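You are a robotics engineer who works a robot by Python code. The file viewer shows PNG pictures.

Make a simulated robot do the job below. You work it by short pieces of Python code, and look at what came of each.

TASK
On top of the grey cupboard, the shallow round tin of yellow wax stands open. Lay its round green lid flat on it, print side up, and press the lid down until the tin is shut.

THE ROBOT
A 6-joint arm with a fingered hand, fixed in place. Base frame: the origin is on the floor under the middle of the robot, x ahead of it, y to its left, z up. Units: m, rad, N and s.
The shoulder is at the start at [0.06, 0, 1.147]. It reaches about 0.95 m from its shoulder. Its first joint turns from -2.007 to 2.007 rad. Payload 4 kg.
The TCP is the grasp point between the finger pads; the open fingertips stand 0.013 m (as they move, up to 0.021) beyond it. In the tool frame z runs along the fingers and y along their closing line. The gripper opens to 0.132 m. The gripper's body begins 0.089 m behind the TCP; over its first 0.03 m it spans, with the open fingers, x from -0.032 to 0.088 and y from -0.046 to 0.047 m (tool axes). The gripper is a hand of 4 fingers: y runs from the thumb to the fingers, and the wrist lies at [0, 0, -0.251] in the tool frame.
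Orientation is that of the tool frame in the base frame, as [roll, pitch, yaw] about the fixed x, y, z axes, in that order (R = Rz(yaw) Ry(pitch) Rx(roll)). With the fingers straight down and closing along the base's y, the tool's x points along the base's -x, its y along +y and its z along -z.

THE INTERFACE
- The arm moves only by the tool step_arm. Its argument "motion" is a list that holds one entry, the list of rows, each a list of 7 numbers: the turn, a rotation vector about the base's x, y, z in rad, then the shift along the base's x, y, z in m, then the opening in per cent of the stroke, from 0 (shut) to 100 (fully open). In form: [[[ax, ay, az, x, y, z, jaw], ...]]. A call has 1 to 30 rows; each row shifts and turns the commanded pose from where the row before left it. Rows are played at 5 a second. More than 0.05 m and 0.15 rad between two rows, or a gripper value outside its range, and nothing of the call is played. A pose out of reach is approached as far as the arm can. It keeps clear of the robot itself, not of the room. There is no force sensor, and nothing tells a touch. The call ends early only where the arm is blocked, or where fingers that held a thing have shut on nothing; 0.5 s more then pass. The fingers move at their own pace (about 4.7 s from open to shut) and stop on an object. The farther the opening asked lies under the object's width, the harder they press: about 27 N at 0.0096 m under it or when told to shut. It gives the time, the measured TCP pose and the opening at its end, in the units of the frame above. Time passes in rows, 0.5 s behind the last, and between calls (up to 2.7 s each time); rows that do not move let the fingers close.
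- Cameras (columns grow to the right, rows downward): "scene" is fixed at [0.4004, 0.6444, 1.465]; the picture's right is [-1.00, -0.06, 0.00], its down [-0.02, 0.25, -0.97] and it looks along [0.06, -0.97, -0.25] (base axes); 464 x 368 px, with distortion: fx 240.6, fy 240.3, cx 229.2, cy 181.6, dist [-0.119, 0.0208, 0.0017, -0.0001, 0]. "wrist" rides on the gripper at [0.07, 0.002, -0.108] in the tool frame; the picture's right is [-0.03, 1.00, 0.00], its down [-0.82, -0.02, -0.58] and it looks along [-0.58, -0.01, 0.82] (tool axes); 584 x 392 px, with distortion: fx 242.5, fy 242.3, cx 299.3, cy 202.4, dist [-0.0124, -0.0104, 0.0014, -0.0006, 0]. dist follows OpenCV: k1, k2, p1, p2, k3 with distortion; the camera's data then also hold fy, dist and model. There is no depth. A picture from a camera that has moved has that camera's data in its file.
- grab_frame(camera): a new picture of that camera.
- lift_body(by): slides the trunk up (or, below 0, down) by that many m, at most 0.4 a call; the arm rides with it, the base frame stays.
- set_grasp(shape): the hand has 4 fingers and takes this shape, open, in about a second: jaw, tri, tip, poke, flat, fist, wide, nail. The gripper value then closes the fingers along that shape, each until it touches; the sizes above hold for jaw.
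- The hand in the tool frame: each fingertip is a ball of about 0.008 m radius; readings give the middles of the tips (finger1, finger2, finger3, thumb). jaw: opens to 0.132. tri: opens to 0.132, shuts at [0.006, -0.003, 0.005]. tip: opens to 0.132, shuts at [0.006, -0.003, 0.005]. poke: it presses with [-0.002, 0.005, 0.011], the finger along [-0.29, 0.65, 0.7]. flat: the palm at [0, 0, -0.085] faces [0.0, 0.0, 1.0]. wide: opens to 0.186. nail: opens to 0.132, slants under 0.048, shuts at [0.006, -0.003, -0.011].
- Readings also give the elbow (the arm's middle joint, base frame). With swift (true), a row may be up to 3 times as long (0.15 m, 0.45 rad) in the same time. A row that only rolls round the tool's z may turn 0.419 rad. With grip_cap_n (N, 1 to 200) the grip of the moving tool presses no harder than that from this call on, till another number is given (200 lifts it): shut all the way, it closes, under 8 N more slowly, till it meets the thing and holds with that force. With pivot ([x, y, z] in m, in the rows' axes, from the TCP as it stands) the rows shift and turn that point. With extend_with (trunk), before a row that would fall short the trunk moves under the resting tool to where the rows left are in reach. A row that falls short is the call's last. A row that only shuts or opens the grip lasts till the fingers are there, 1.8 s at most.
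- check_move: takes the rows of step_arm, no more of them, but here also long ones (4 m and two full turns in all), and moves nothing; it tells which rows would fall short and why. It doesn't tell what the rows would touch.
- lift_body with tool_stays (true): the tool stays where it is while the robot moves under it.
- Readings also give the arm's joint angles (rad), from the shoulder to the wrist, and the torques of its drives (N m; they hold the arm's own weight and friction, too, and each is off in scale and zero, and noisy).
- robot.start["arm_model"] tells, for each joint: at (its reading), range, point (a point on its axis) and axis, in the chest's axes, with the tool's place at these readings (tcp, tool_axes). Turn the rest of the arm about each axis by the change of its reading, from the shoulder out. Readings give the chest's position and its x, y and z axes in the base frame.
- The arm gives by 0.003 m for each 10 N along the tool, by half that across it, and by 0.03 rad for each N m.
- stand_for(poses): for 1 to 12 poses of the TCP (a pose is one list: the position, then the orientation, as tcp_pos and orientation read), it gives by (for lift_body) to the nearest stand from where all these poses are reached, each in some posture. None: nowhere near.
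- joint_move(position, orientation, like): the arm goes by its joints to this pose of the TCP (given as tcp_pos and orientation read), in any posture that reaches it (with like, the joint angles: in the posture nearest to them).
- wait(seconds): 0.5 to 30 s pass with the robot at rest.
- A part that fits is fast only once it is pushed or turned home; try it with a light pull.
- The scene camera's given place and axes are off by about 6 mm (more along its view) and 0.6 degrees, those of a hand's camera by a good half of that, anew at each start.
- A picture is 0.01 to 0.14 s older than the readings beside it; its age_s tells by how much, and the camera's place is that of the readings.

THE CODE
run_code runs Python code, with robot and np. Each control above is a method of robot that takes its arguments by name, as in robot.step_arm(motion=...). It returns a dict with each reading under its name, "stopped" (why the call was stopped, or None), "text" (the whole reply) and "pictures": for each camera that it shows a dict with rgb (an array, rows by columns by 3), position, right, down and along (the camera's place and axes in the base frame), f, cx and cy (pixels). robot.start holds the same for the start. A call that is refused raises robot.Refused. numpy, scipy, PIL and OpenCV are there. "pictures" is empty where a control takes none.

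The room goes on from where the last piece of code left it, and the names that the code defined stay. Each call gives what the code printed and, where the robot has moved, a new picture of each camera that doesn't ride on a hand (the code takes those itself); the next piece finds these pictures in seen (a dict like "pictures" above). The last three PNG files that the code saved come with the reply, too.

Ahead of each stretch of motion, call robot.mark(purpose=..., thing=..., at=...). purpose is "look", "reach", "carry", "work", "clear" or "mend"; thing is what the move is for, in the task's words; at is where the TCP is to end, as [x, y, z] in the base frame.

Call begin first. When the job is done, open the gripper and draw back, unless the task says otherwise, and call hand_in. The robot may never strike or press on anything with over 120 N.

Request:
begin()

```text
The code runs in /workdir/runs/start0.
time_s: 0.0
tcp_pos: [0.5107, -0.2415, 1.0545]
orientation: [-3.141, 0.0, 3.141]
finger_gap: 0.1319
shape: jaw
fingertips: [[0.0182, 0.0743, 0.0047], [-0.0179, 0.0747, 0.0057], [-0.0175, -0.0738, 0.0052], [0.018, -0.0747, 0.0047]]
joint angles: [0.49, 0.583, 0.0, 1.611, 0.0, 0.948, -2.061]
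joint torques: [0.85, -16.98, -0.84, -6.85, 0.1, 0.12, -0.12]
elbow: [0.2769, -0.1206, 1.4542]
trunk travel left (down, up): [-0.854, 0.136]
chest position: [-0.0007, 0.0004, 1.1474]
chest axes: [[1.0, 0.0, 0.0], [0.0, 1.0, 0.0], [0.0, 0.0, 1.0]]
at 0 s; pictures: scene
```

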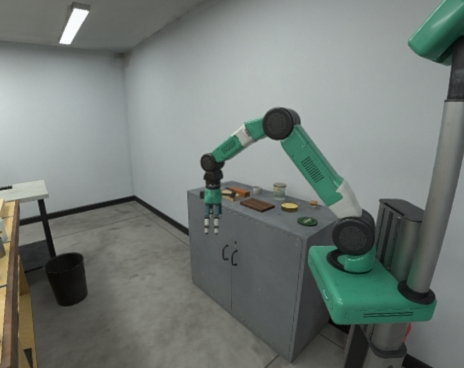

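```python
from PIL import Image
import cv2, pprint
print({k:v for k,v in robot.start.items() if k not in('pictures',)})
s=robot.grab_frame(camera='scene'); w=robot.grab_frame(camera='wrist')
ps=s['pictures']['scene']; pw=w['pictures']['wrist']
print({k:v for k,v in ps.items() if k!='rgb'}); print({k:v for k,v in pw.items() if k!='rgb'})
Image.fromarray(ps['rgb'][160:260,180:340]).resize((1280,800),Image.BICUBIC).save('s.png')
Image.fromarray(pw['rgb']).resize((1168,784),Image.BICUBIC).save('w.png')
```

```text
{'stopped': None, 'text': 'time_s: 0.0\ntcp_pos: [0.5107, -0.2415, 1.0545]\norientation: [-3.141, 0.0, 3.141]\nfinger_gap: 0.1319\nshape: jaw\nfingertips: [[0.0182, 0.0743, 0.0047], [-0.0179, 0.0747, 0.0057], [-0.0175, -0.0738, 0.0052], [0.018, -0.0747, 0.0047]]\njoint angles: [0.49, 0.583, 0.0, 1.611, 0.0, 0.948, -2.061]\njoint torques: [0.85, -16.98, -0.84, -6.85, 0.1, 0.12, -0.12]\nelbow: [0.2769, -0.1206, 1.4542]\ntrunk travel left (down, up): [-0.854, 0.136]\nchest position: [-0.0007, 0.0004, 1.1474]\nchest axes: [[1.0, 0.0, 0.0], [0.0, 1.0, 0.0], [0.0, 0.0, 1.0]]', 'time_s': 0.0, 'tcp_pos': [0.5107, -0.2415, 1.0545], 'orientation': [-3.141, 0.0, 3.141], 'finger_gap': 0.1319, 'shape': 'jaw', 'fingertips': [[0.0182, 0.0743, 0.0047], [-0.0179, 0.0747, 0.0057], [-0.0175, -0.0738, 0.0052], [0.018, -0.0747, 0.0047]], 'joint angles': [0.49, 0.583, 0.0, 1.611, 0.0, 0.948, -2.061], 'joint torques': [0.85, -16.98, -0.84, -6.85, 0.1, 0.12, -0.12], 'elbow': [0.2769, -0.1206, 1.4542], 'trunk travel left (down, up)': [-0.854, 0.136], 'chest position': [-0.0007, 0.0004, 1.1474], 'chest axes': [[1.0, 0.0, 0.0], [0.0, 1.0, 0.0], [0.0, 0.0, 1.0]], 'arm_model': {'at': [0.49114, 0.58294, 0.0, 1.61181, 0.0, 0.94684, -2.06193], 'range': [[-1.95477, 1.95477], [-0.31416, 2.70526],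 [0.0, 0.0], [0.03491, 2.56563], [-2.86234, 2.86234], [-2.00713, 2.00713], [-3.00197, 3.00197]], 'point': [[0.06, 0.0, -0.1], [0.06, 0.0, 0.0], [0.1168, -0.0304, 0.0976], [0.2767, -0.1159, 0.3049], [0.3646, -0.1629, 0.2791], [0.5107, -0.2411, 0.1599], [0.5107, -0.2411, 0.0899]], 'axis': [[0.0, 0.0, -1.0], [0.4717, 0.8818, 0.0], [0.0, 0.0, 0.0], [0.4717, 0.8818, 0.0], [0.7157, -0.3828, -0.5842], [0.4716, 0.8818, 0.0], [0.0, -0.0001, -1.0]], 'slides': [False, False, False, False, False, False, False], 'tcp': [0.5107, -0.2411, -0.0915], 'tool_axes': [[-1.0, -0.0001, 0.0], [-0.0001, 1.0, -0.0001], [0.0, -0.0001, -1.0]]}}
{'position': array([0.4004, 0.6444, 1.465 ]), 'right': array([-0.9982, -0.0604,  0.    ]), 'down': array([-0.0152,  0.2516, -0.9677]), 'along': array([ 0.0585, -0.9659, -0.2521]), 'f': 240.6, 'cx': 229.2, 'cy': 181.6, 'fy': 240.3, 'dist': array([-1.19e-01,  2.08e-02,  1.70e-03, -1.00e-04,  0.00e+00]), 'model': 'radial', 'age_s': 0.116}
{'position': array([ 0.4401, -0.2395,  1.1642]), 'right': array([ 2.610e-02,  9.997e-01, -1.000e-04]), 'down': array([ 0.8158, -0.0213,  0.5779]), 'along': array([ 0.5777, -0.0151, -0.8161]), 'f': 242.5, 'cx': 299.3, 'cy': 202.4, 'fy': 242.3, 'dist': array([-0.0124, -0.0104,  0.0014, -0.0006,  0.    ]), 'model': 'radial', 'age_s': 0.032}
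at 0 s; pictures: s.png, w.png
```

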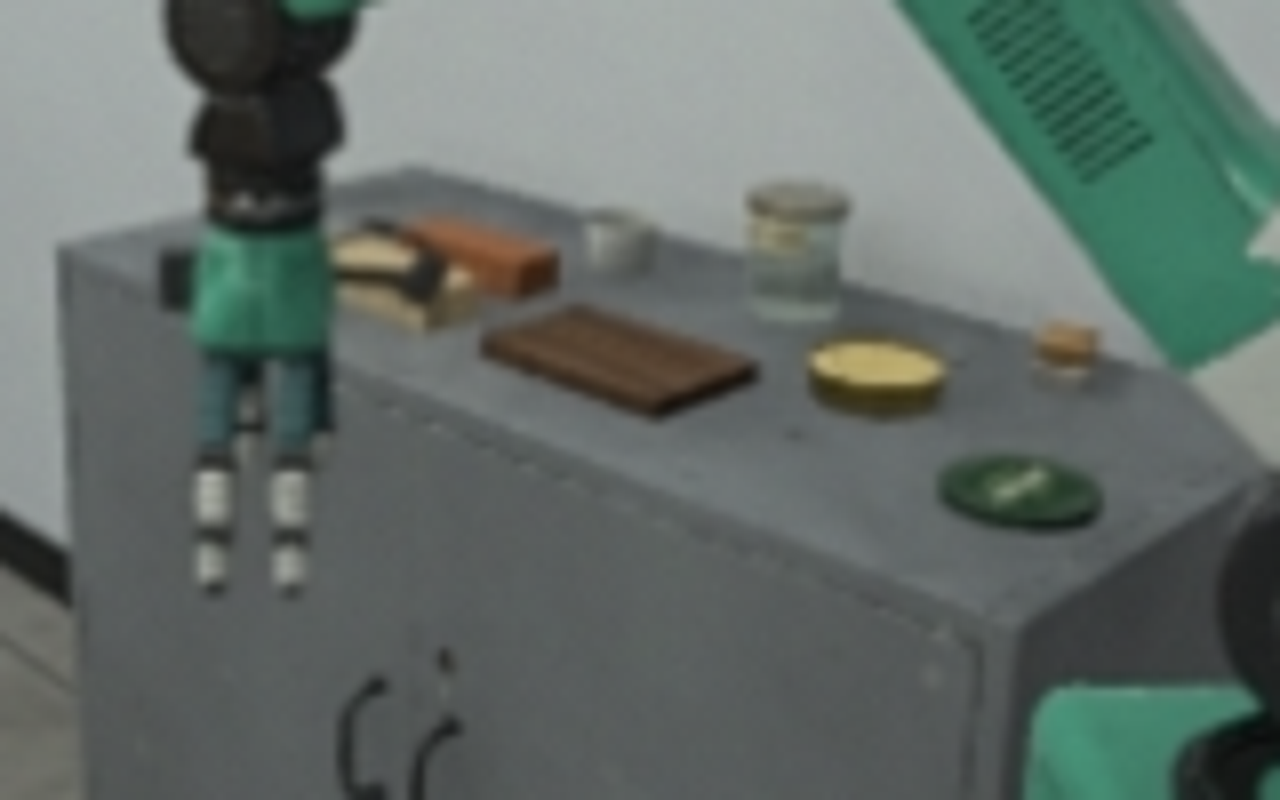

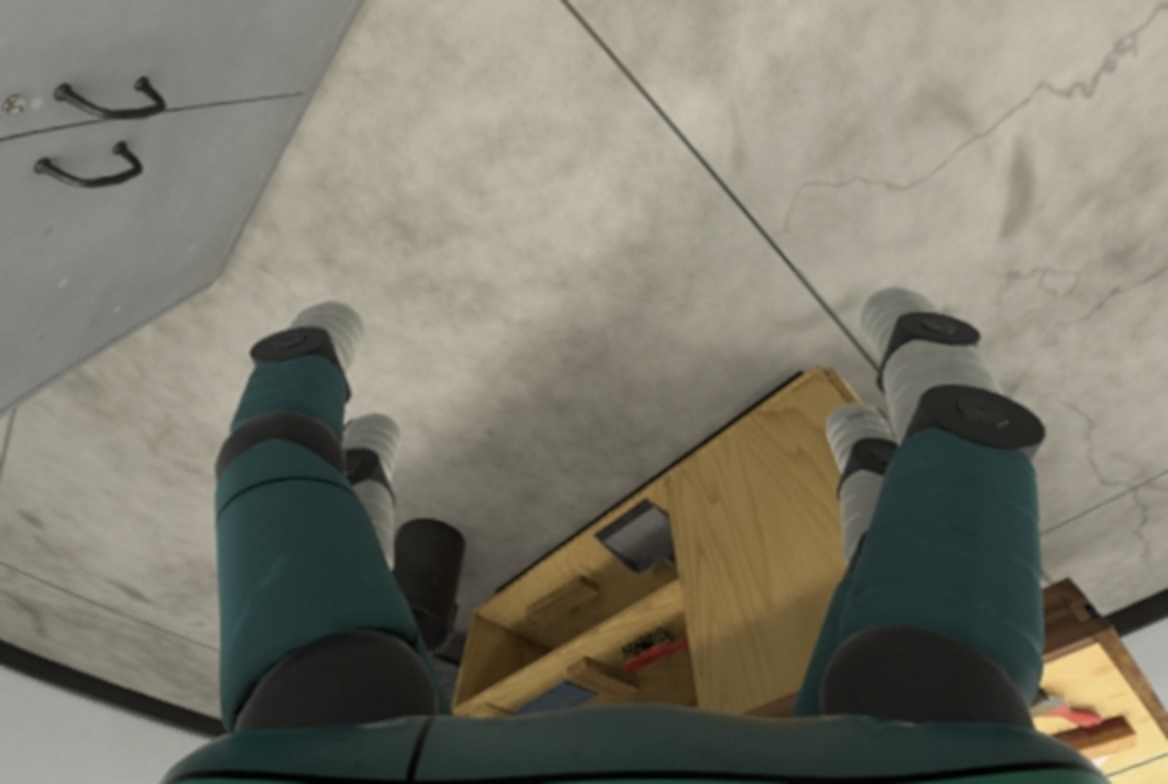

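```python
def ray(p,u,v):
    K=np.array([[p['f'],0,p['cx']],[0,p['fy'],p['cy']],[0,0,1]])
    n=cv2.undistortPointsIter(np.array([[[u,v]]],float),K,np.array(p['dist'],float),None,None,(3,100,1e-9))[0,0]
    d=n[0]*np.array(p['right'])+n[1]*np.array(p['down'])+np.array(p['along'])
    return d/np.linalg.norm(d)
def hit(p,u,v,z):
    d=ray(p,u,v); o=np.array(p['position']); return o+d*(z-o[2])/d[2]
def proj(p,X):
    X=np.atleast_2d(X)-np.array(p['position'])
    R=np.array([p['right'],p['down'],p['along']])
    K=np.array([[p['f'],0,p['cx']],[0,p['fy'],p['cy']],[0,0,1]])
    return cv2.projectPoints((X@R.T).astype(float),np.zeros(3),np.zeros(3),K,np.array(p['dist'],float))[0][:,0]
Image.fromarray(ps['rgb'][168:368,170:370]).resize((1000,1000),Image.BICUBIC).save('s.png')
b=hit(ps,291.5,361,0); print(b)
for z in np.arange(.7,1.1,.05): print(z,proj(ps,[b[0],b[1],z]))
b=hit(ps,192,281,0); print(b)
for z in np.arange(.7,1.1,.05): print(z,proj(ps,[b[0],b[1],z]))
print(hit(pw,109,140,0))
for z in (.8,.85,.9,.95):
    print(z,'lid',hit(ps,180+1020/8-.5,160+489/8-.5,z+.01),'tin',hit(ps,180+877/8-.5,160+364/8-.5,z+.025), 'corner',hit(ps,307,238,z))
```

```text
[ 0.06966173 -0.46604946  0.        ]
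0.7 [[303.87195233 269.18575945]]
0.75 [[304.82243796 261.08838788]]
0.8 [[305.7755597  252.76324578]]
0.8500000000000001 [[306.7296346  244.20805875]]
0.9000000000000001 [[307.68283294 235.42127327]]
0.9500000000000002 [[308.63317342 226.40214342]]
1.0000000000000002 [[309.57851953 217.15082165]]
1.0500000000000003 [[310.51657734 207.6684527 ]]
1.1000000000000003 [[311.44489532 197.95726949]]
[ 0.86548556 -1.23956062  0.        ]
0.7 [[188.06472034 212.00574005]]
0.75 [[187.78811883 206.49796974]]
0.8 [[187.51307072 200.91357346]]
0.8500000000000001 [[187.2398252  195.25313907]]
0.9000000000000001 [[186.9686404  189.51739132]]
0.9500000000000002 [[186.69978331 183.70719814]]
1.0000000000000002 [[186.43352949 177.82357672]]
1.0500000000000003 [[186.17016285 171.86769947]]
1.1000000000000003 [[185.90997523 165.84089964]]
[ 0.85302565 -1.20746696  0.        ]
0.8 lid [-0.03223505 -0.85885034  0.81      ] tin [ 0.04316921 -1.11957391  0.825     ] corner [ 0.02335473 -0.62959739  0.8       ]
0.85 lid [ 7.90522960e-04 -7.44098406e-01  8.60000000e-01] tin [ 0.07107787 -0.98176344  0.875     ] corner [ 0.051704   -0.53380812  0.85      ]
0.9 lid [ 0.0338161  -0.62934647  0.91      ] tin [ 0.09898652 -0.84395298  0.925     ] corner [ 0.08005327 -0.43801884  0.9       ]
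0.95 lid [ 0.06684168 -0.51459454  0.96      ] tin [ 0.12689518 -0.70614252  0.975     ] corner [ 0.10840253 -0.34222956  0.95      ]
at 0 s; pictures: s.png
```

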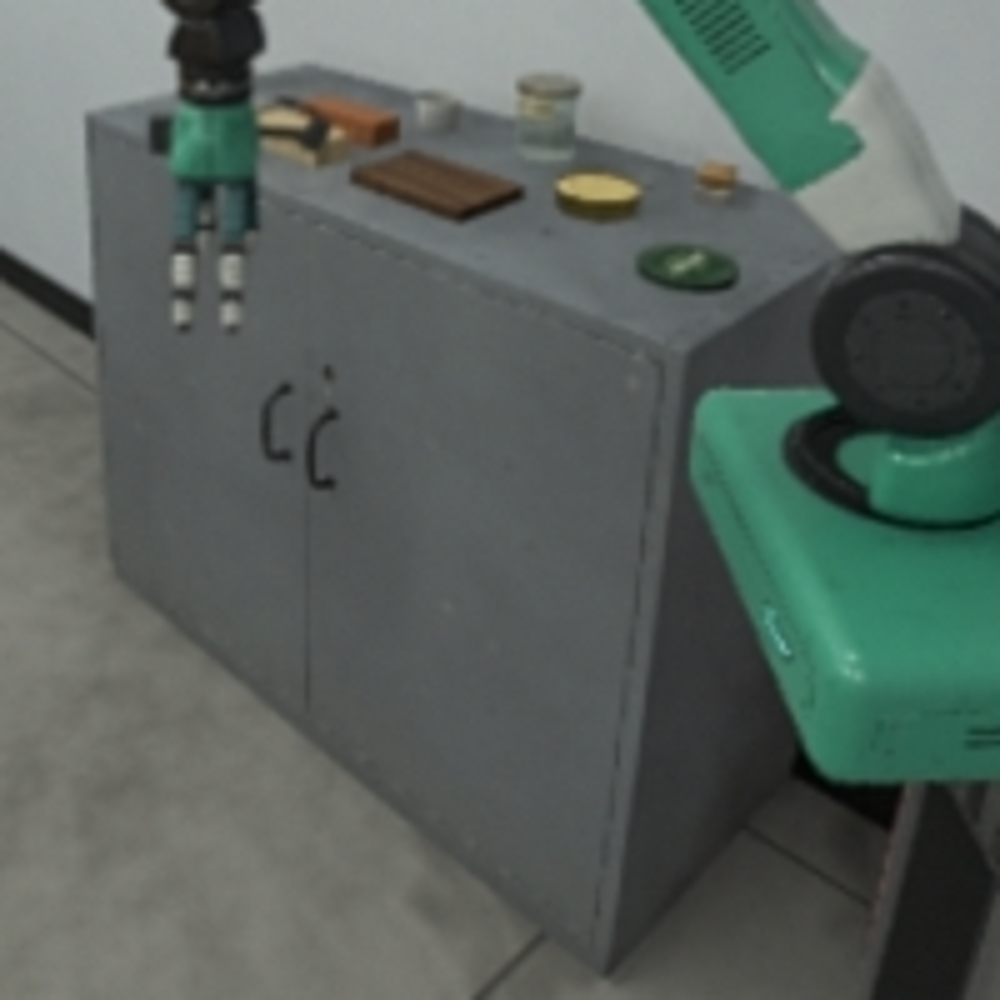

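```python
from scipy.spatial.transform import Rotation as Rot
def Rof(r): return Rot.from_euler('xyz',r['orientation']).as_matrix()
st=robot.start; R0=Rof(st); T0=np.array(st['tcp_pos'])
tips=T0+np.array(st['fingertips'])@R0.T
print(proj(ps,tips))
acc=np.mean([robot.grab_frame(camera='scene')['pictures']['scene']['rgb'].astype(float) for i in range(4)],0).astype(np.uint8)
scene0=acc.copy()
k=12
im=cv2.resize(acc[190:245,195:235],None,fx=k,fy=k,interpolation=cv2.INTER_CUBIC)
for u,v in proj(ps,tips): cv2.circle(im,(int((u-195+.5)*k),int((v-190+.5)*k)),int(.008*240/.9*k),(255,0,0),1)
Image.fromarray(im).save('s.png')
def Rtool(az,tilt):
    # tool x points outward/up, fingers lean outward by tilt
    o=np.array([np.cos(az),np.sin(az),0]); up=np.array([0,0,1.])
    z=o*np.sin(tilt)-up*np.cos(tilt); x=o*np.cos(tilt)+up*np.sin(tilt)
    return np.array([x,np.cross(z,x),z]).T
def eul(R): return Rot.from_matrix(R).as_euler('xyz').tolist()
for y in (-.65,-.7,-.75,-.8,-.85,-.9):
    for t in (0,15,30,40,50,60):
        r=robot.stand_for(poses=[[.09,y,.92]+eul(Rtool(-np.pi/2,np.radians(t)))])
        print(y,t,r['text'].replace('\n',' | ')[:120])
```

```text
[[217.69758636 234.09320433]
 [208.10424405 234.08212217]
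 [213.13983819 218.23413228]
 [221.32019395 218.25668452]]
-0.65 0 by: 0.0
-0.65 15 by: 0.0
-0.65 30 by: 0.0
-0.65 40 by: 0.0
-0.65 50 by: 0.0
-0.65 60 by: 0.0
-0.7 0 by: None
-0.7 15 by: 0.0
-0.7 30 by: 0.0
-0.7 40 by: 0.0
-0.7 50 by: 0.0
-0.7 60 by: 0.0
-0.75 0 by: None
-0.75 15 by: None
-0.75 30 by: 0.0
-0.75 40 by: 0.0
-0.75 50 by: 0.0
-0.75 60 by: 0.0
-0.8 0 by: None
-0.8 15 by: None
-0.8 30 by: None
-0.8 40 by: 0.0
-0.8 50 by: 0.0
-0.8 60 by: -0.1
-0.85 0 by: None
-0.85 15 by: None
-0.85 30 by: None
-0.85 40 by: None
-0.85 50 by: -0.1
-0.85 60 by: -0.1
-0.9 0 by: None
-0.9 15 by: None
-0.9 30 by: None
-0.9 40 by: None
-0.9 50 by: None
-0.9 60 by: None
at 0 s; pictures: scene, s.png
```

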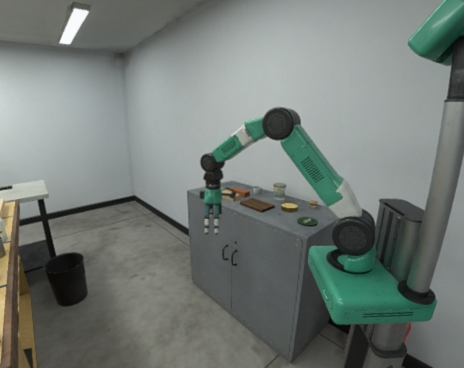

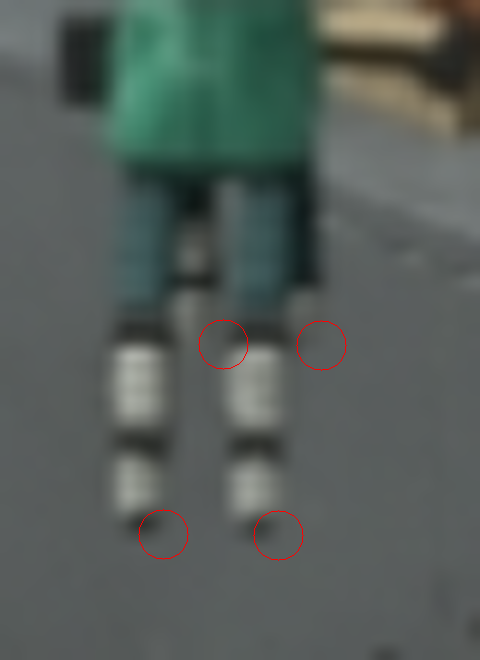

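```python
d_obs=ray(ps,208.1-2.2,234.08-2.6); d_true=ray(ps,208.1,234.08)
Rc=Rot.from_rotvec(np.cross(d_obs,d_true)).as_matrix()
psc=dict(ps); 
for k_ in('right','down','along'): psc[k_]=Rc@ps[k_]
def height(p,ub,vb,ut,vt):
    b=hit(p,ub,vb,0); zs=np.arange(.7,1.1,.001)
    e=[abs(proj(p,[b[0],b[1],z])[0,1]-vt) for z in zs]; return b,zs[np.argmin(e)]
print(height(psc,170+608/5-.5,168+975/5-.5,170+688/5-.5,168+353/5-.5))
print(height(psc,170+113/5-.5,168+572/5-.5,170+87/5-.5,168+114/5-.5))
for z in (.88,.9,.92):
    L=hit(psc,180+1020/8-.5,160+487/8-.5,z+.01); T=hit(psc,180+877/8-.5,160+364/8-.5,z+.028)
    print(z,'lid',L,np.linalg.norm(hit(psc,180+938/8-.5,160+487/8-.5,z+.01)-hit(psc,180+1102/8-.5,160+487/8-.5,z+.01)),'tin',T,'jar',hit(psc,180+795/8-.5,160+308/8-.5,z), 'cork',hit(psc,180+1063/8-.5,160+380/8-.5,z))
```

```text
(array([ 0.05952019, -0.43132462,  0.        ]), np.float64(0.8900000000000001))
(array([ 0.8330272 , -1.18852347,  0.        ]), np.float64(0.8870000000000001))
0.88 lid [ 0.01379897 -0.64515381  0.89      ] 0.12143418607192076 tin [ 0.08237035 -0.84617842  0.908     ] jar [ 0.11624674 -1.06608053  0.88      ] cork [-0.08686558 -0.89031351  0.88      ]
0.9 lid [ 0.02724597 -0.60029976  0.91      ] 0.11721038829550609 tin [ 0.09378972 -0.79265675  0.928     ] jar [ 0.12596138 -1.00760256  0.9       ] cork [-0.07020692 -0.83784467  0.9       ]
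0.92 lid [ 0.04069296 -0.55544572  0.93      ] 0.11298659051909143 tin [ 0.1052091  -0.73913509  0.948     ] jar [ 0.13567602 -0.94912459  0.92      ] cork [-0.05354827 -0.78537584  0.92      ]
at 0 s; pictures: none, as the robot has not moved
```

```python
am=robot.start['arm_model']
def fk(q,chest=np.array([0,0,1.147])):
    R=np.eye(3); t=np.zeros(3); axes=[]; pts=[]
    for i in range(7):
        a=np.array(am['axis'][i]); p=np.array(am['point'][i])
        axes.append(R@a); pts.append(R@p+t+chest)
        Ri=Rot.from_rotvec(a*(q[i]-am['at'][i])).as_matrix()
        t=R@(p-Ri@p)+t; R=R@Ri
    return R@np.array(am['tcp'])+t+chest, R@np.array(am['tool_axes']).T, np.array(axes), np.array(pts)
from scipy.optimize import least_squares
def ik(P,R,q0):
    def f(q):
        p,r,_,_=fk(q); return np.r_[p-P,.3*Rot.from_matrix(r@R.T).as_rotvec(),1e-4*(q-np.array(q0))]
    s=least_squares(f,q0); return s.x,np.linalg.norm(s.fun[:6])
def Rrad(P,tilt): return Rtool(np.arctan2(P[1],P[0]-.06),np.radians(tilt))
np.set_printoptions(precision=4,suppress=True)
P1=np.array([.025,-.60,1.06]); R1=Rrad(P1,44)
q1,e=ik(P1,R1,[1.6,.6,0,1.9,0,-.2,1.57]); print(q1,e)
views=[]
def look(name=None,n=3):
    rs=[robot.grab_frame(camera='wrist') for i in range(n)]
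    p=dict(rs[-1]['pictures']['wrist']); p['rgb']=np.mean([r['pictures']['wrist']['rgb'].astype(float) for r in rs],0).round().astype(np.uint8)
    p['read']={k:v for k,v in rs[-1].items() if k not in('pictures','text')}
    views.append(p)
    if name: Image.fromarray(p['rgb']).resize((1168,784),Image.BICUBIC).save(name)
    return p
v0=look()
print(v0['read'])
if e<1e-3:
    robot.mark(purpose='reach',thing='round green lid',at=P1.tolist())
    r=robot.joint_move(position=P1.tolist(),orientation=eul(R1),like=q1.tolist()); print(r['text'])
    v1=look('w.png')
```

```text
[ 1.629   0.5187  0.      2.021   0.0001 -0.166   1.5708] 5.503726754342115e-09
{'stopped': None, 'taken': ''}
time_s: 5.2
tcp_pos: [0.0242, -0.6, 1.0609]
orientation: [3.134, -0.771, -1.624]
finger_gap: 0.1319
shape: jaw
fingertips: [[0.0182, 0.0743, 0.0047], [-0.0179, 0.0747, 0.0057], [-0.0175, -0.0738, 0.0052], [0.018, -0.0747, 0.0047]]
joint angles: [1.628, 0.52, 0.0, 2.023, 0.005, -0.173, 1.562]
joint torques: [0.86, -15.28, -0.85, -6.3, 0.21, -0.8, -0.14]
elbow: [0.0476, -0.229, 1.468]
trunk travel left (down, up): [-0.854, 0.136]
chest position: [-0.0007, 0.0004, 1.1474]
chest axes: [[1.0, 0.0, 0.0], [0.0, 1.0, 0.0], [0.0, 0.0, 1.0]]
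at 5 s; pictures: scene, w.png
```

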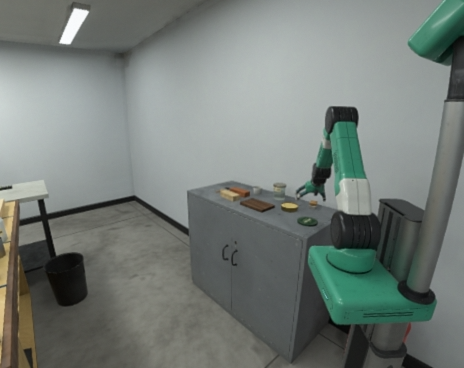

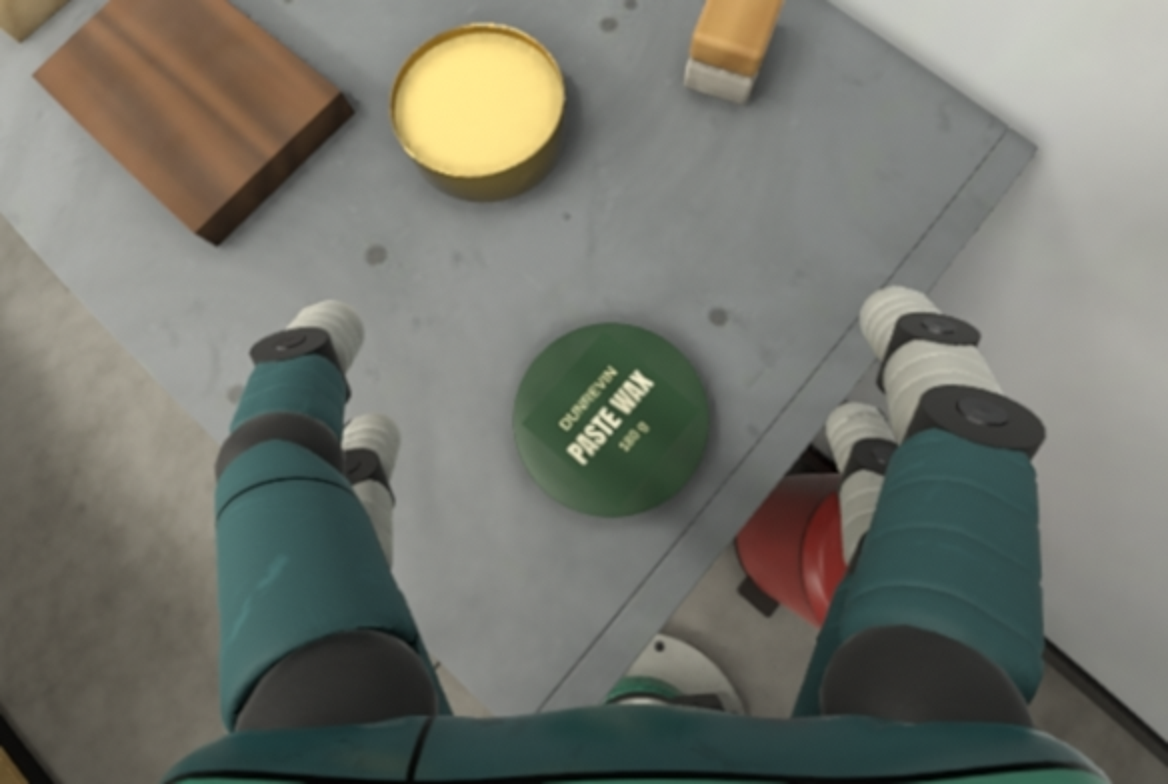

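```python
from scipy.ndimage import map_coordinates
v1['read']=r
def circ(c,rad,z,a=None):
    if a is None: a=np.linspace(0,2*np.pi,120,endpoint=False)
    return np.c_[c[0]+rad*np.cos(a),c[1]+rad*np.sin(a),np.full(len(a),z)]
def fitc(X):
    s=least_squares(lambda v:np.hypot(X[:,0]-v[0],X[:,1]-v[1])-v[2],[X[:,0].mean(),X[:,1].mean(),.05],loss='soft_l1',f_scale=.0003)
    return s.x,np.std(s.fun)
def edges(p,F,c,rad,z,w=.008,a=None,sign=-1):
    if a is None: a=np.linspace(0,2*np.pi,120,endpoint=False)
    out=[]
    rs=np.linspace(rad-w,rad+w,161)
    for ai in a:
        uv=proj(p,np.c_[c[0]+rs*np.cos(ai),c[1]+rs*np.sin(ai),np.full(len(rs),z)])
        f=map_coordinates(F,[uv[:,1],uv[:,0]],order=3,mode='nearest')
        g=sign*np.gradient(f); out.append(uv[np.argmax(g)])
    return np.array(out)
def green(p):
    I=p['rgb'].astype(float); return -(I[...,0]+I[...,2])/2
def crop(p,box,k,name,pts=[]):
    u0,v0,u1,v1_=box
    im=cv2.resize(p['rgb'][v0:v1_,u0:u1],None,fx=k,fy=k,interpolation=cv2.INTER_CUBIC)
    for P_,col in pts:
        for u,v in P_: cv2.circle(im,(int((u-u0+.5)*k),int((v-v0+.5)*k)),1,col,-1)
    Image.fromarray(im).save(name)
c=hit(v1,305.5,209.5,.90)
eL1=edges(v1,green(v1),c,.057,.90)
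for z in (.89,.9,.91): print(z,fitc(np.array([hit(v1,*e,z) for e in eL1])))
tp=np.array([(480,22),(565,92),(392,110),(475,178),(540,42),(420,47),(420,162),(540,150)])/2-.5
for z in (.91,.92,.93): print(z,fitc(np.array([hit(v1,*e,z) for e in tp])))
crop(v1,(180,0,300,110),8,'a.png'); crop(v1,(245,150,365,270),8,'b.png',[(eL1,(255,0,0))])
def tri(ps_,uvs):
    A=np.zeros((3,3));b=np.zeros(3)
    for p,uv in zip(ps_,uvs):
        d=ray(p,*uv);M=np.eye(3)-np.outer(d,d);A+=M;b+=M@p['position']
    X=np.linalg.solve(A,b); return X,[ (proj(p,X)[0]-uv).round(2) for p,uv in zip(ps_,uvs)]
print(tri([psc,v1],[(180+1020/8-.5,160+487/8-.5),(305.5,209.5)]))
ct,_=fitc(np.array([hit(v1,*e,.92) for e in tp]))
print(tri([psc,v1],[(180+877/8-.5,160+364/8-.5),proj(v1,[ct[0],ct[1],.92])[0]]))
print(tri([psc,v1],[(180+796/8-.5,160+434/8-.5),(376/2-.5,255/2-.5)]))
```

```text
0.89 (array([ 0.0196, -0.6147,  0.0608]), np.float64(0.0014238914602198753))
0.9 (array([ 0.0198, -0.6135,  0.0588]), np.float64(0.001375646229300101))
0.91 (array([ 0.02  , -0.6122,  0.0567]), np.float64(0.0013273815058811721))
0.91 (array([ 0.0903, -0.8281,  0.0573]), np.float64(0.000776840771483502))
0.92 (array([ 0.088 , -0.819 ,  0.0553]), np.float64(0.0007486363227544189))
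0.93 (array([ 0.0856, -0.8099,  0.0532]), np.float64(0.0007204229425999409))
(array([ 0.0216, -0.612 ,  0.9045]), [array([0.37, 0.07]), array([-1.73, -0.41])])
(array([ 0.0881, -0.8207,  0.9178]), [array([-0.06, -0.03]), array([0.27, 0.19])])
(array([ 0.1645, -0.7329,  0.8919]), [array([-0.02,  0.  ]), array([0.06, 0.01])])
at 5 s; pictures: a.png, b.png
```

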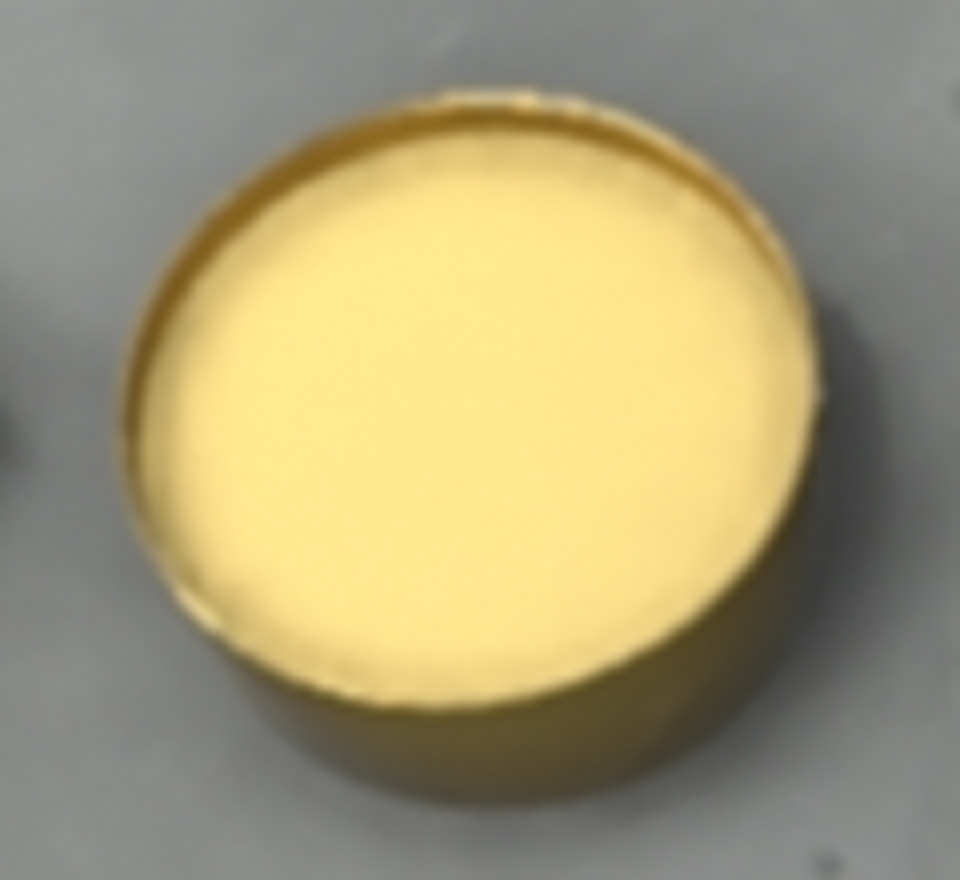

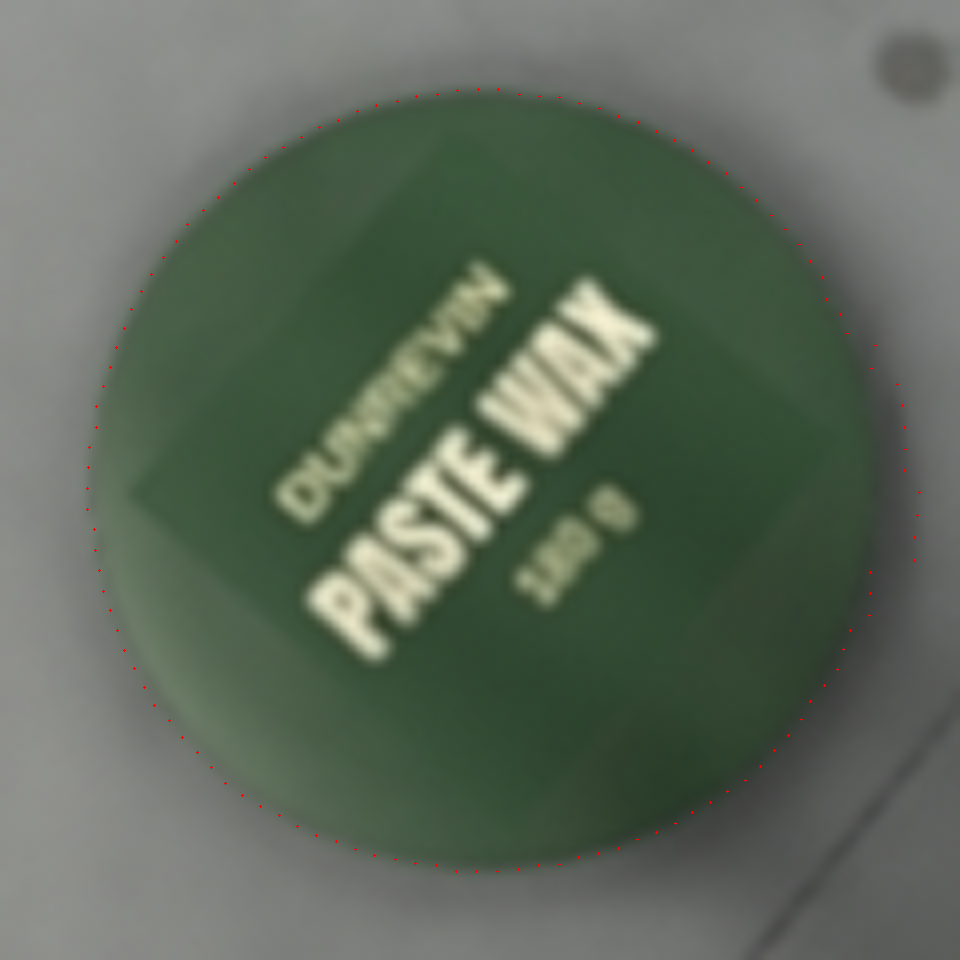

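```python
def sph(p,C,rad=.008,n=40):
    d=C-p['position']; D=np.linalg.norm(d); d=d/D
    a=np.cross(d,[0.3,.5,.8]);a/=np.linalg.norm(a);b=np.cross(d,a)
    t=np.linspace(0,2*np.pi,n,endpoint=False); s=rad/D
    return proj(p,p['position']+d*np.sqrt(1-s*s)+s*(np.outer(np.cos(t),a)+np.outer(np.sin(t),b)))
def tipsW(r): return np.array(r['tcp_pos'])+np.array(r['fingertips'])@Rof(r).T
tw=tipsW(r)
print(Rof(r).T@(v1['position']-r['tcp_pos']), R0.T@(pw['position']-T0))
ov=[(sph(v1,t),(255,0,0)) for t in tw]
crop(v1,(120,135,220,245),8,'a.png',ov); crop(v1,(400,130,500,240),8,'b.png',ov)
def rows_to(Pa,Ra,Pb,Rb,jaw,n):
    w=Rot.from_matrix(Rb@Ra.T).as_rotvec()/n; d=(Pb-Pa)/n
    return [list(map(float,np.r_[w,d,jaw])) for i in range(n)]
for t in (30,34,36,38,40,44):
    Pb=np.array([.088,-.831,.95])
    print(t,ik(Pb,Rrad(Pb,t),q1)[0],robot.check_move(motion=[rows_to(P1,R1,Pb,Rrad(Pb,t),100,8)])['text'])
```

```text
[ 0.0705  0.0001 -0.1067] [ 0.0706  0.0019 -0.1097]
30 [1.537  1.4493 0.     0.2194 0.0001 0.9303 1.5709] would fall short: row 8 (row 8: the arm is stretched; short by 0.011 m and 0.017 rad; no clear posture reaches the last pose from here; it does with the tool turned by [-0.524, -0.017, 0.0] rad about the base axes; with extend_with the robot looks for a place from which the rows are in reach)
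fingertips at the last pose, as now bent (base frame): [[0.015, -0.852, 0.954], [0.014, -0.821, 0.936], [0.162, -0.816, 0.936], [0.163, -0.847, 0.954]]
34 [1.537  1.3766 0.     0.4081 0.0001 0.7635 1.5709] every row is in reach
fingertips at the last pose, as now bent (base frame): [[0.015, -0.851, 0.955], [0.014, -0.822, 0.935], [0.162, -0.817, 0.935], [0.163, -0.846, 0.956]]
36 [1.537  1.3147 0.     0.5671 0.0001 0.6315 1.5709] every row is in reach
fingertips at the last pose, as now bent (base frame): [[0.015, -0.851, 0.956], [0.014, -0.822, 0.935], [0.162, -0.817, 0.935], [0.163, -0.846, 0.956]]
38 [ 1.537   1.2774 -0.      0.671   0.0001  0.53    1.5709] every row is in reach
fingertips at the last pose, as now bent (base frame): [[0.015, -0.851, 0.957], [0.014, -0.823, 0.935], [0.162, -0.818, 0.935], [0.163, -0.846, 0.957]]
40 [1.537  1.2503 0.     0.7529 0.0001 0.4404 1.5709] every row is in reach
fingertips at the last pose, as now bent (base frame): [[0.015, -0.851, 0.957], [0.014, -0.823, 0.934], [0.162, -0.818, 0.934], [0.163, -0.846, 0.957]]
44 [1.537  1.2132 0.     0.881  0.     0.2795 1.5709] every row is in reach
fingertips at the last pose, as now bent (base frame): [[0.015, -0.85, 0.959], [0.014, -0.824, 0.933], [0.162, -0.819, 0.933], [0.163, -0.845, 0.959]]
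at 5 s; pictures: scene, a.png, b.png
```

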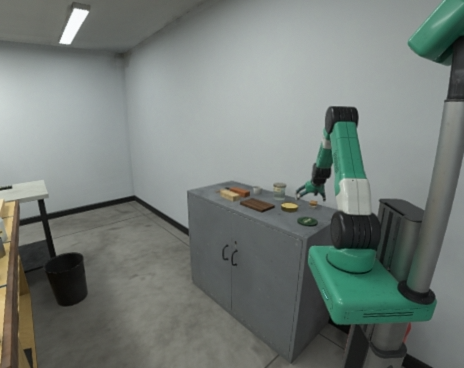

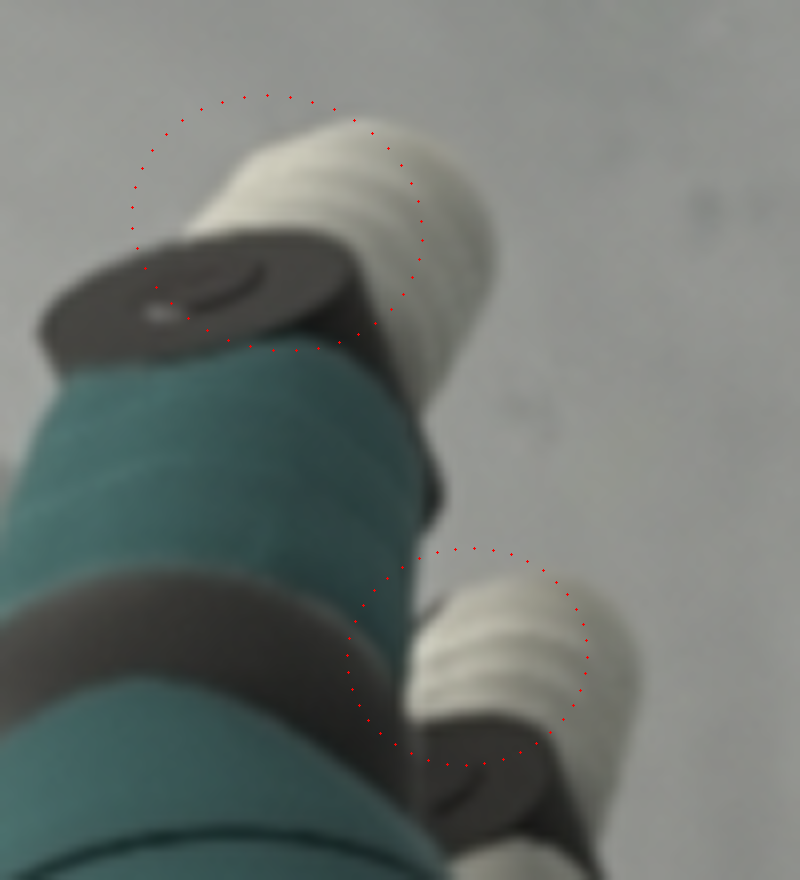

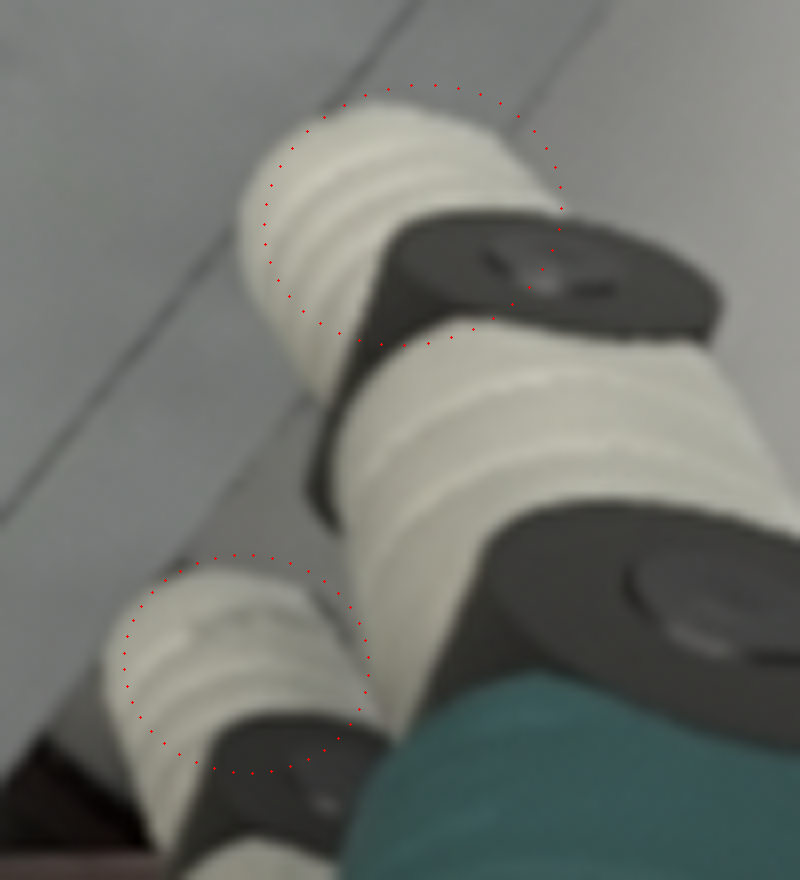

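```python
Rt0=np.array(am['tool_axes']).T; Tt0=np.array(am['tcp'])+np.array([0,0,1.147])
def camR(p):
    M=np.array([p['right'],p['down'],p['along']]).T; U,_,Vt=np.linalg.svd(M); return U@Vt
Rct=Rt0.T@camR(pw); pct=Rt0.T@(pw['position']-Tt0); print(pct)
def tool_from(p):
    R=camR(p)@Rct.T; return p['position']-R@pct,R
Pt,Rt=tool_from(v1); print(Pt,Rot.from_matrix(Rt@R1.T).as_rotvec(), Rot.from_matrix(Rof(r)@R1.T).as_rotvec())
g=np.array([-.0177,0.0004,.0054])   # middle of the lower fingertip pair in the tool frame
def pose_for(G,tilt=40):
    G=np.array(G,float); R=Rrad(G,tilt); return G-R@g,R
cmdP,cmdR=P1.copy(),R1.copy()
def path(wps,jaw,**kw):
    # wps: list of (P,R,n)
    global cmdP,cmdR
    rows=[];P,R=cmdP,cmdR
    for wp in wps:
        Pb,Rb,n=wp[:3]; j=wp[3] if len(wp)>3 else jaw
        rows+=rows_to(P,R,Pb,Rb,j,n); P,R=Pb,Rb
    r=robot.step_arm(motion=[rows],**kw); cmdP,cmdR=P,R
    print(r['text']); print('cmd',P,eul(R)); return r
Pg,Rg=pose_for([.0205,-.613,.90])
robot.mark(purpose='reach',thing='round green lid',at=Pg.tolist())
P2,R2=pose_for([.0205,-.613,.945])
r2=path([(P2,R2,5)],100)
v2=look('w.png'); v2['read']=r2
Pt,Rt=tool_from(v2); print(Pt,Rot.from_matrix(Rt@R2.T).as_rotvec())
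```

```text
[ 0.0706  0.0016 -0.1087]
[ 0.0256 -0.6014  1.0594] [-0.0023  0.007   0.0041] [-0.0027  0.0056 -0.0002]
time_s: 6.7
tcp_pos: [0.0198, -0.6239, 0.9608]
orientation: [3.14, -0.701, -1.634]
finger_gap: 0.1319
shape: jaw
fingertips: [[0.0182, 0.0743, 0.0047], [-0.0179, 0.0747, 0.0057], [-0.0175, -0.0738, 0.0052], [0.018, -0.0747, 0.0047]]
joint angles: [1.635, 0.759, 0.0, 1.915, -0.003, -0.23, 1.573]
joint torques: [0.5, -17.91, -0.9, -5.59, 0.2, -0.76, -0.12]
elbow: [0.0418, -0.2927, 1.4028]
joints allow a turn about the tool's z of: [1.396, -4.538]
trunk travel left (down, up): [-0.854, 0.136]
chest position: [-0.0007, 0.0005, 1.1474]
chest axes: [[1.0, 0.0, 0.0], [0.0, 1.0, -0.0001], [0.0, 0.0001, 1.0]]
cmd [ 0.0203 -0.6231  0.9605] [3.1415926535897927, -0.6981317007977318, -1.6351445581082547]
[ 0.0197 -0.6244  0.9601] [0.0006 0.0009 0.0025]
at 7 s; pictures: scene, w.png
```

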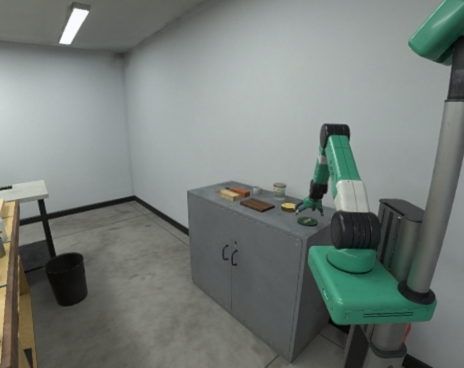

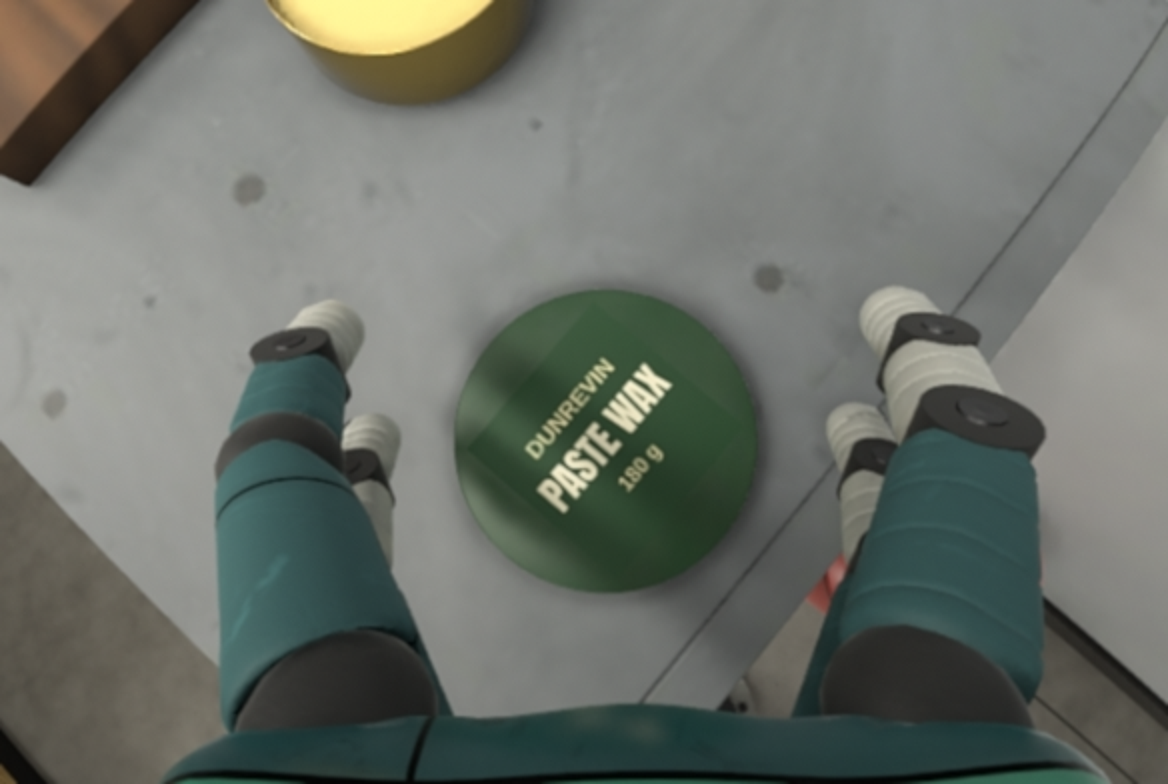

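```python
def blob(p,u,v,rad):
    I=p['rgb'].astype(float).mean(2)
    for it in range(4):
        vv,uu=np.mgrid[:I.shape[0],:I.shape[1]]; d=np.hypot(uu-u,vv-v)
        ring=(d>rad*1.5)&(d<rad*2.2); A=np.c_[np.ones(ring.sum()),uu[ring],vv[ring]]
        c=np.linalg.lstsq(A,I[ring],rcond=None)[0]; D=(c[0]+c[1]*uu+c[2]*vv-I)*(d<rad*1.5)
        w=np.clip(D-.3*D.max(),0,.4*D.max()); u,v=(w*uu).sum()/w.sum(),(w*vv).sum()/w.sum()
    return np.array([u,v])
spots=[[(188,127,5),(124,94,8)],[(359,158,4.5),(384,139,7)],[(283,108,2),(267.5,62,3)]]
SP=[[blob(p,*s_) for p,s_ in zip((v1,v2),s)] for s in spots]
for s in SP: print(s,tri([v1,v2],s))
print('board',tri([v1,v2],[(217/2-.5,245/2-.5),(29/2-.5,185/2-.5)]))
def green(p):
    I=p['rgb'].astype(float); return I[...,1]-(I[...,0]+I[...,2])/2
eL1=edges(v1,green(v1),[.02,-.6135],.058,.90); eL2=edges(v2,green(v2),[.02,-.6135],.058,.90)
for z in (.89,.895,.9,.905,.91): print(z,fitc(np.array([hit(v1,*e,z) for e in eL1])),fitc(np.array([hit(v2,*e,z) for e in eL2])))
def ortho(p,c,z,half=.07,res=.00025):
    a=np.arange(-half,half,res); X,Y=np.meshgrid(c[0]-a,c[1]+a)
    uv=proj(p,np.c_[X.ravel(),Y.ravel(),np.full(X.size,z)]).astype(np.float32)
    return cv2.remap(p['rgb'],uv[:,0].reshape(X.shape),uv[:,1].reshape(X.shape),cv2.INTER_CUBIC)
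for z in (.9,.905,.91):
    A=ortho(v1,[.02,-.6135],z,.035).mean(2).astype(np.float32);B=ortho(v2,[.02,-.6135],z,.035).mean(2).astype(np.float32)
    A-=cv2.GaussianBlur(A,(0,0),15);B-=cv2.GaussianBlur(B,(0,0),15);B=cv2.GaussianBlur(B,(0,0),3)
    cc,W=cv2.findTransformECC(A,B,np.eye(2,3,dtype=np.float32),cv2.MOTION_AFFINE); print(z,cc,W)
crop(v2,(120,0,280,70),7,'a.png'); crop(v2,(220,135,390,305),6,'b.png',[(eL2,(255,0,0))])
Image.fromarray(cv2.resize(scene0[195:232,275:325],None,fx=20,fy=20,interpolation=cv2.INTER_CUBIC)).save('s.png')
```

```text
[array([187.5805, 127.1279]), array([124.1417,  94.5011])] (array([ 0.1639, -0.7314,  0.8933]), [array([-0.09,  0.43]), array([ 0.03, -0.7 ])])
[array([358.6981, 157.9859]), array([383.8826, 138.7817])] (array([-0.0507, -0.6702,  0.8997]), [array([-0.02,  0.57]), array([ 0.04, -0.89])])
[array([282.9701, 107.8267]), array([267.5766,  62.0391])] (array([ 0.0389, -0.754 ,  0.8843]), [array([-0.12,  0.06]), array([ 0.14, -0.09])])
board (array([ 0.2703, -0.7477,  0.8941]), [array([-0.04,  0.57]), array([-0.04, -0.88])])
0.89 (array([ 0.0198, -0.6149,  0.0603]), np.float64(0.0005036152668531791)) (array([ 0.02  , -0.6117,  0.062 ]), np.float64(0.00030769912005527343))
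0.895 (array([ 0.0199, -0.6142,  0.0593]), np.float64(0.0004950863534830583)) (array([ 0.0199, -0.6117,  0.0604]), np.float64(0.00029995236149718573))
0.9 (array([ 0.02  , -0.6136,  0.0583]), np.float64(0.00048655836911791543)) (array([ 0.0199, -0.6116,  0.0588]), np.float64(0.0002922062603997204))
0.905 (array([ 0.0201, -0.6129,  0.0573]), np.float64(0.0004780313002208921)) (array([ 0.0199, -0.6115,  0.0573]), np.float64(0.0002844608064954746))
0.91 (array([ 0.0202, -0.6123,  0.0562]), np.float64(0.0004695052142275359)) (array([ 0.0199, -0.6114,  0.0557]), np.float64(0.0002767159893866585))
0.9 0.985220271431694 [[ 1.0095 -0.0017 -0.5656]
 [-0.0017  1.0092  7.5657]]
0.905 0.9848879660140779 [[ 1.0004 -0.0016  1.2068]
 [-0.0015  1.      6.5256]]
0.91 0.9841997384511254 [[ 0.991  -0.0014  3.0041]
 [-0.0014  0.9906  5.5786]]
at 7 s; pictures: a.png, b.png, s.png
```

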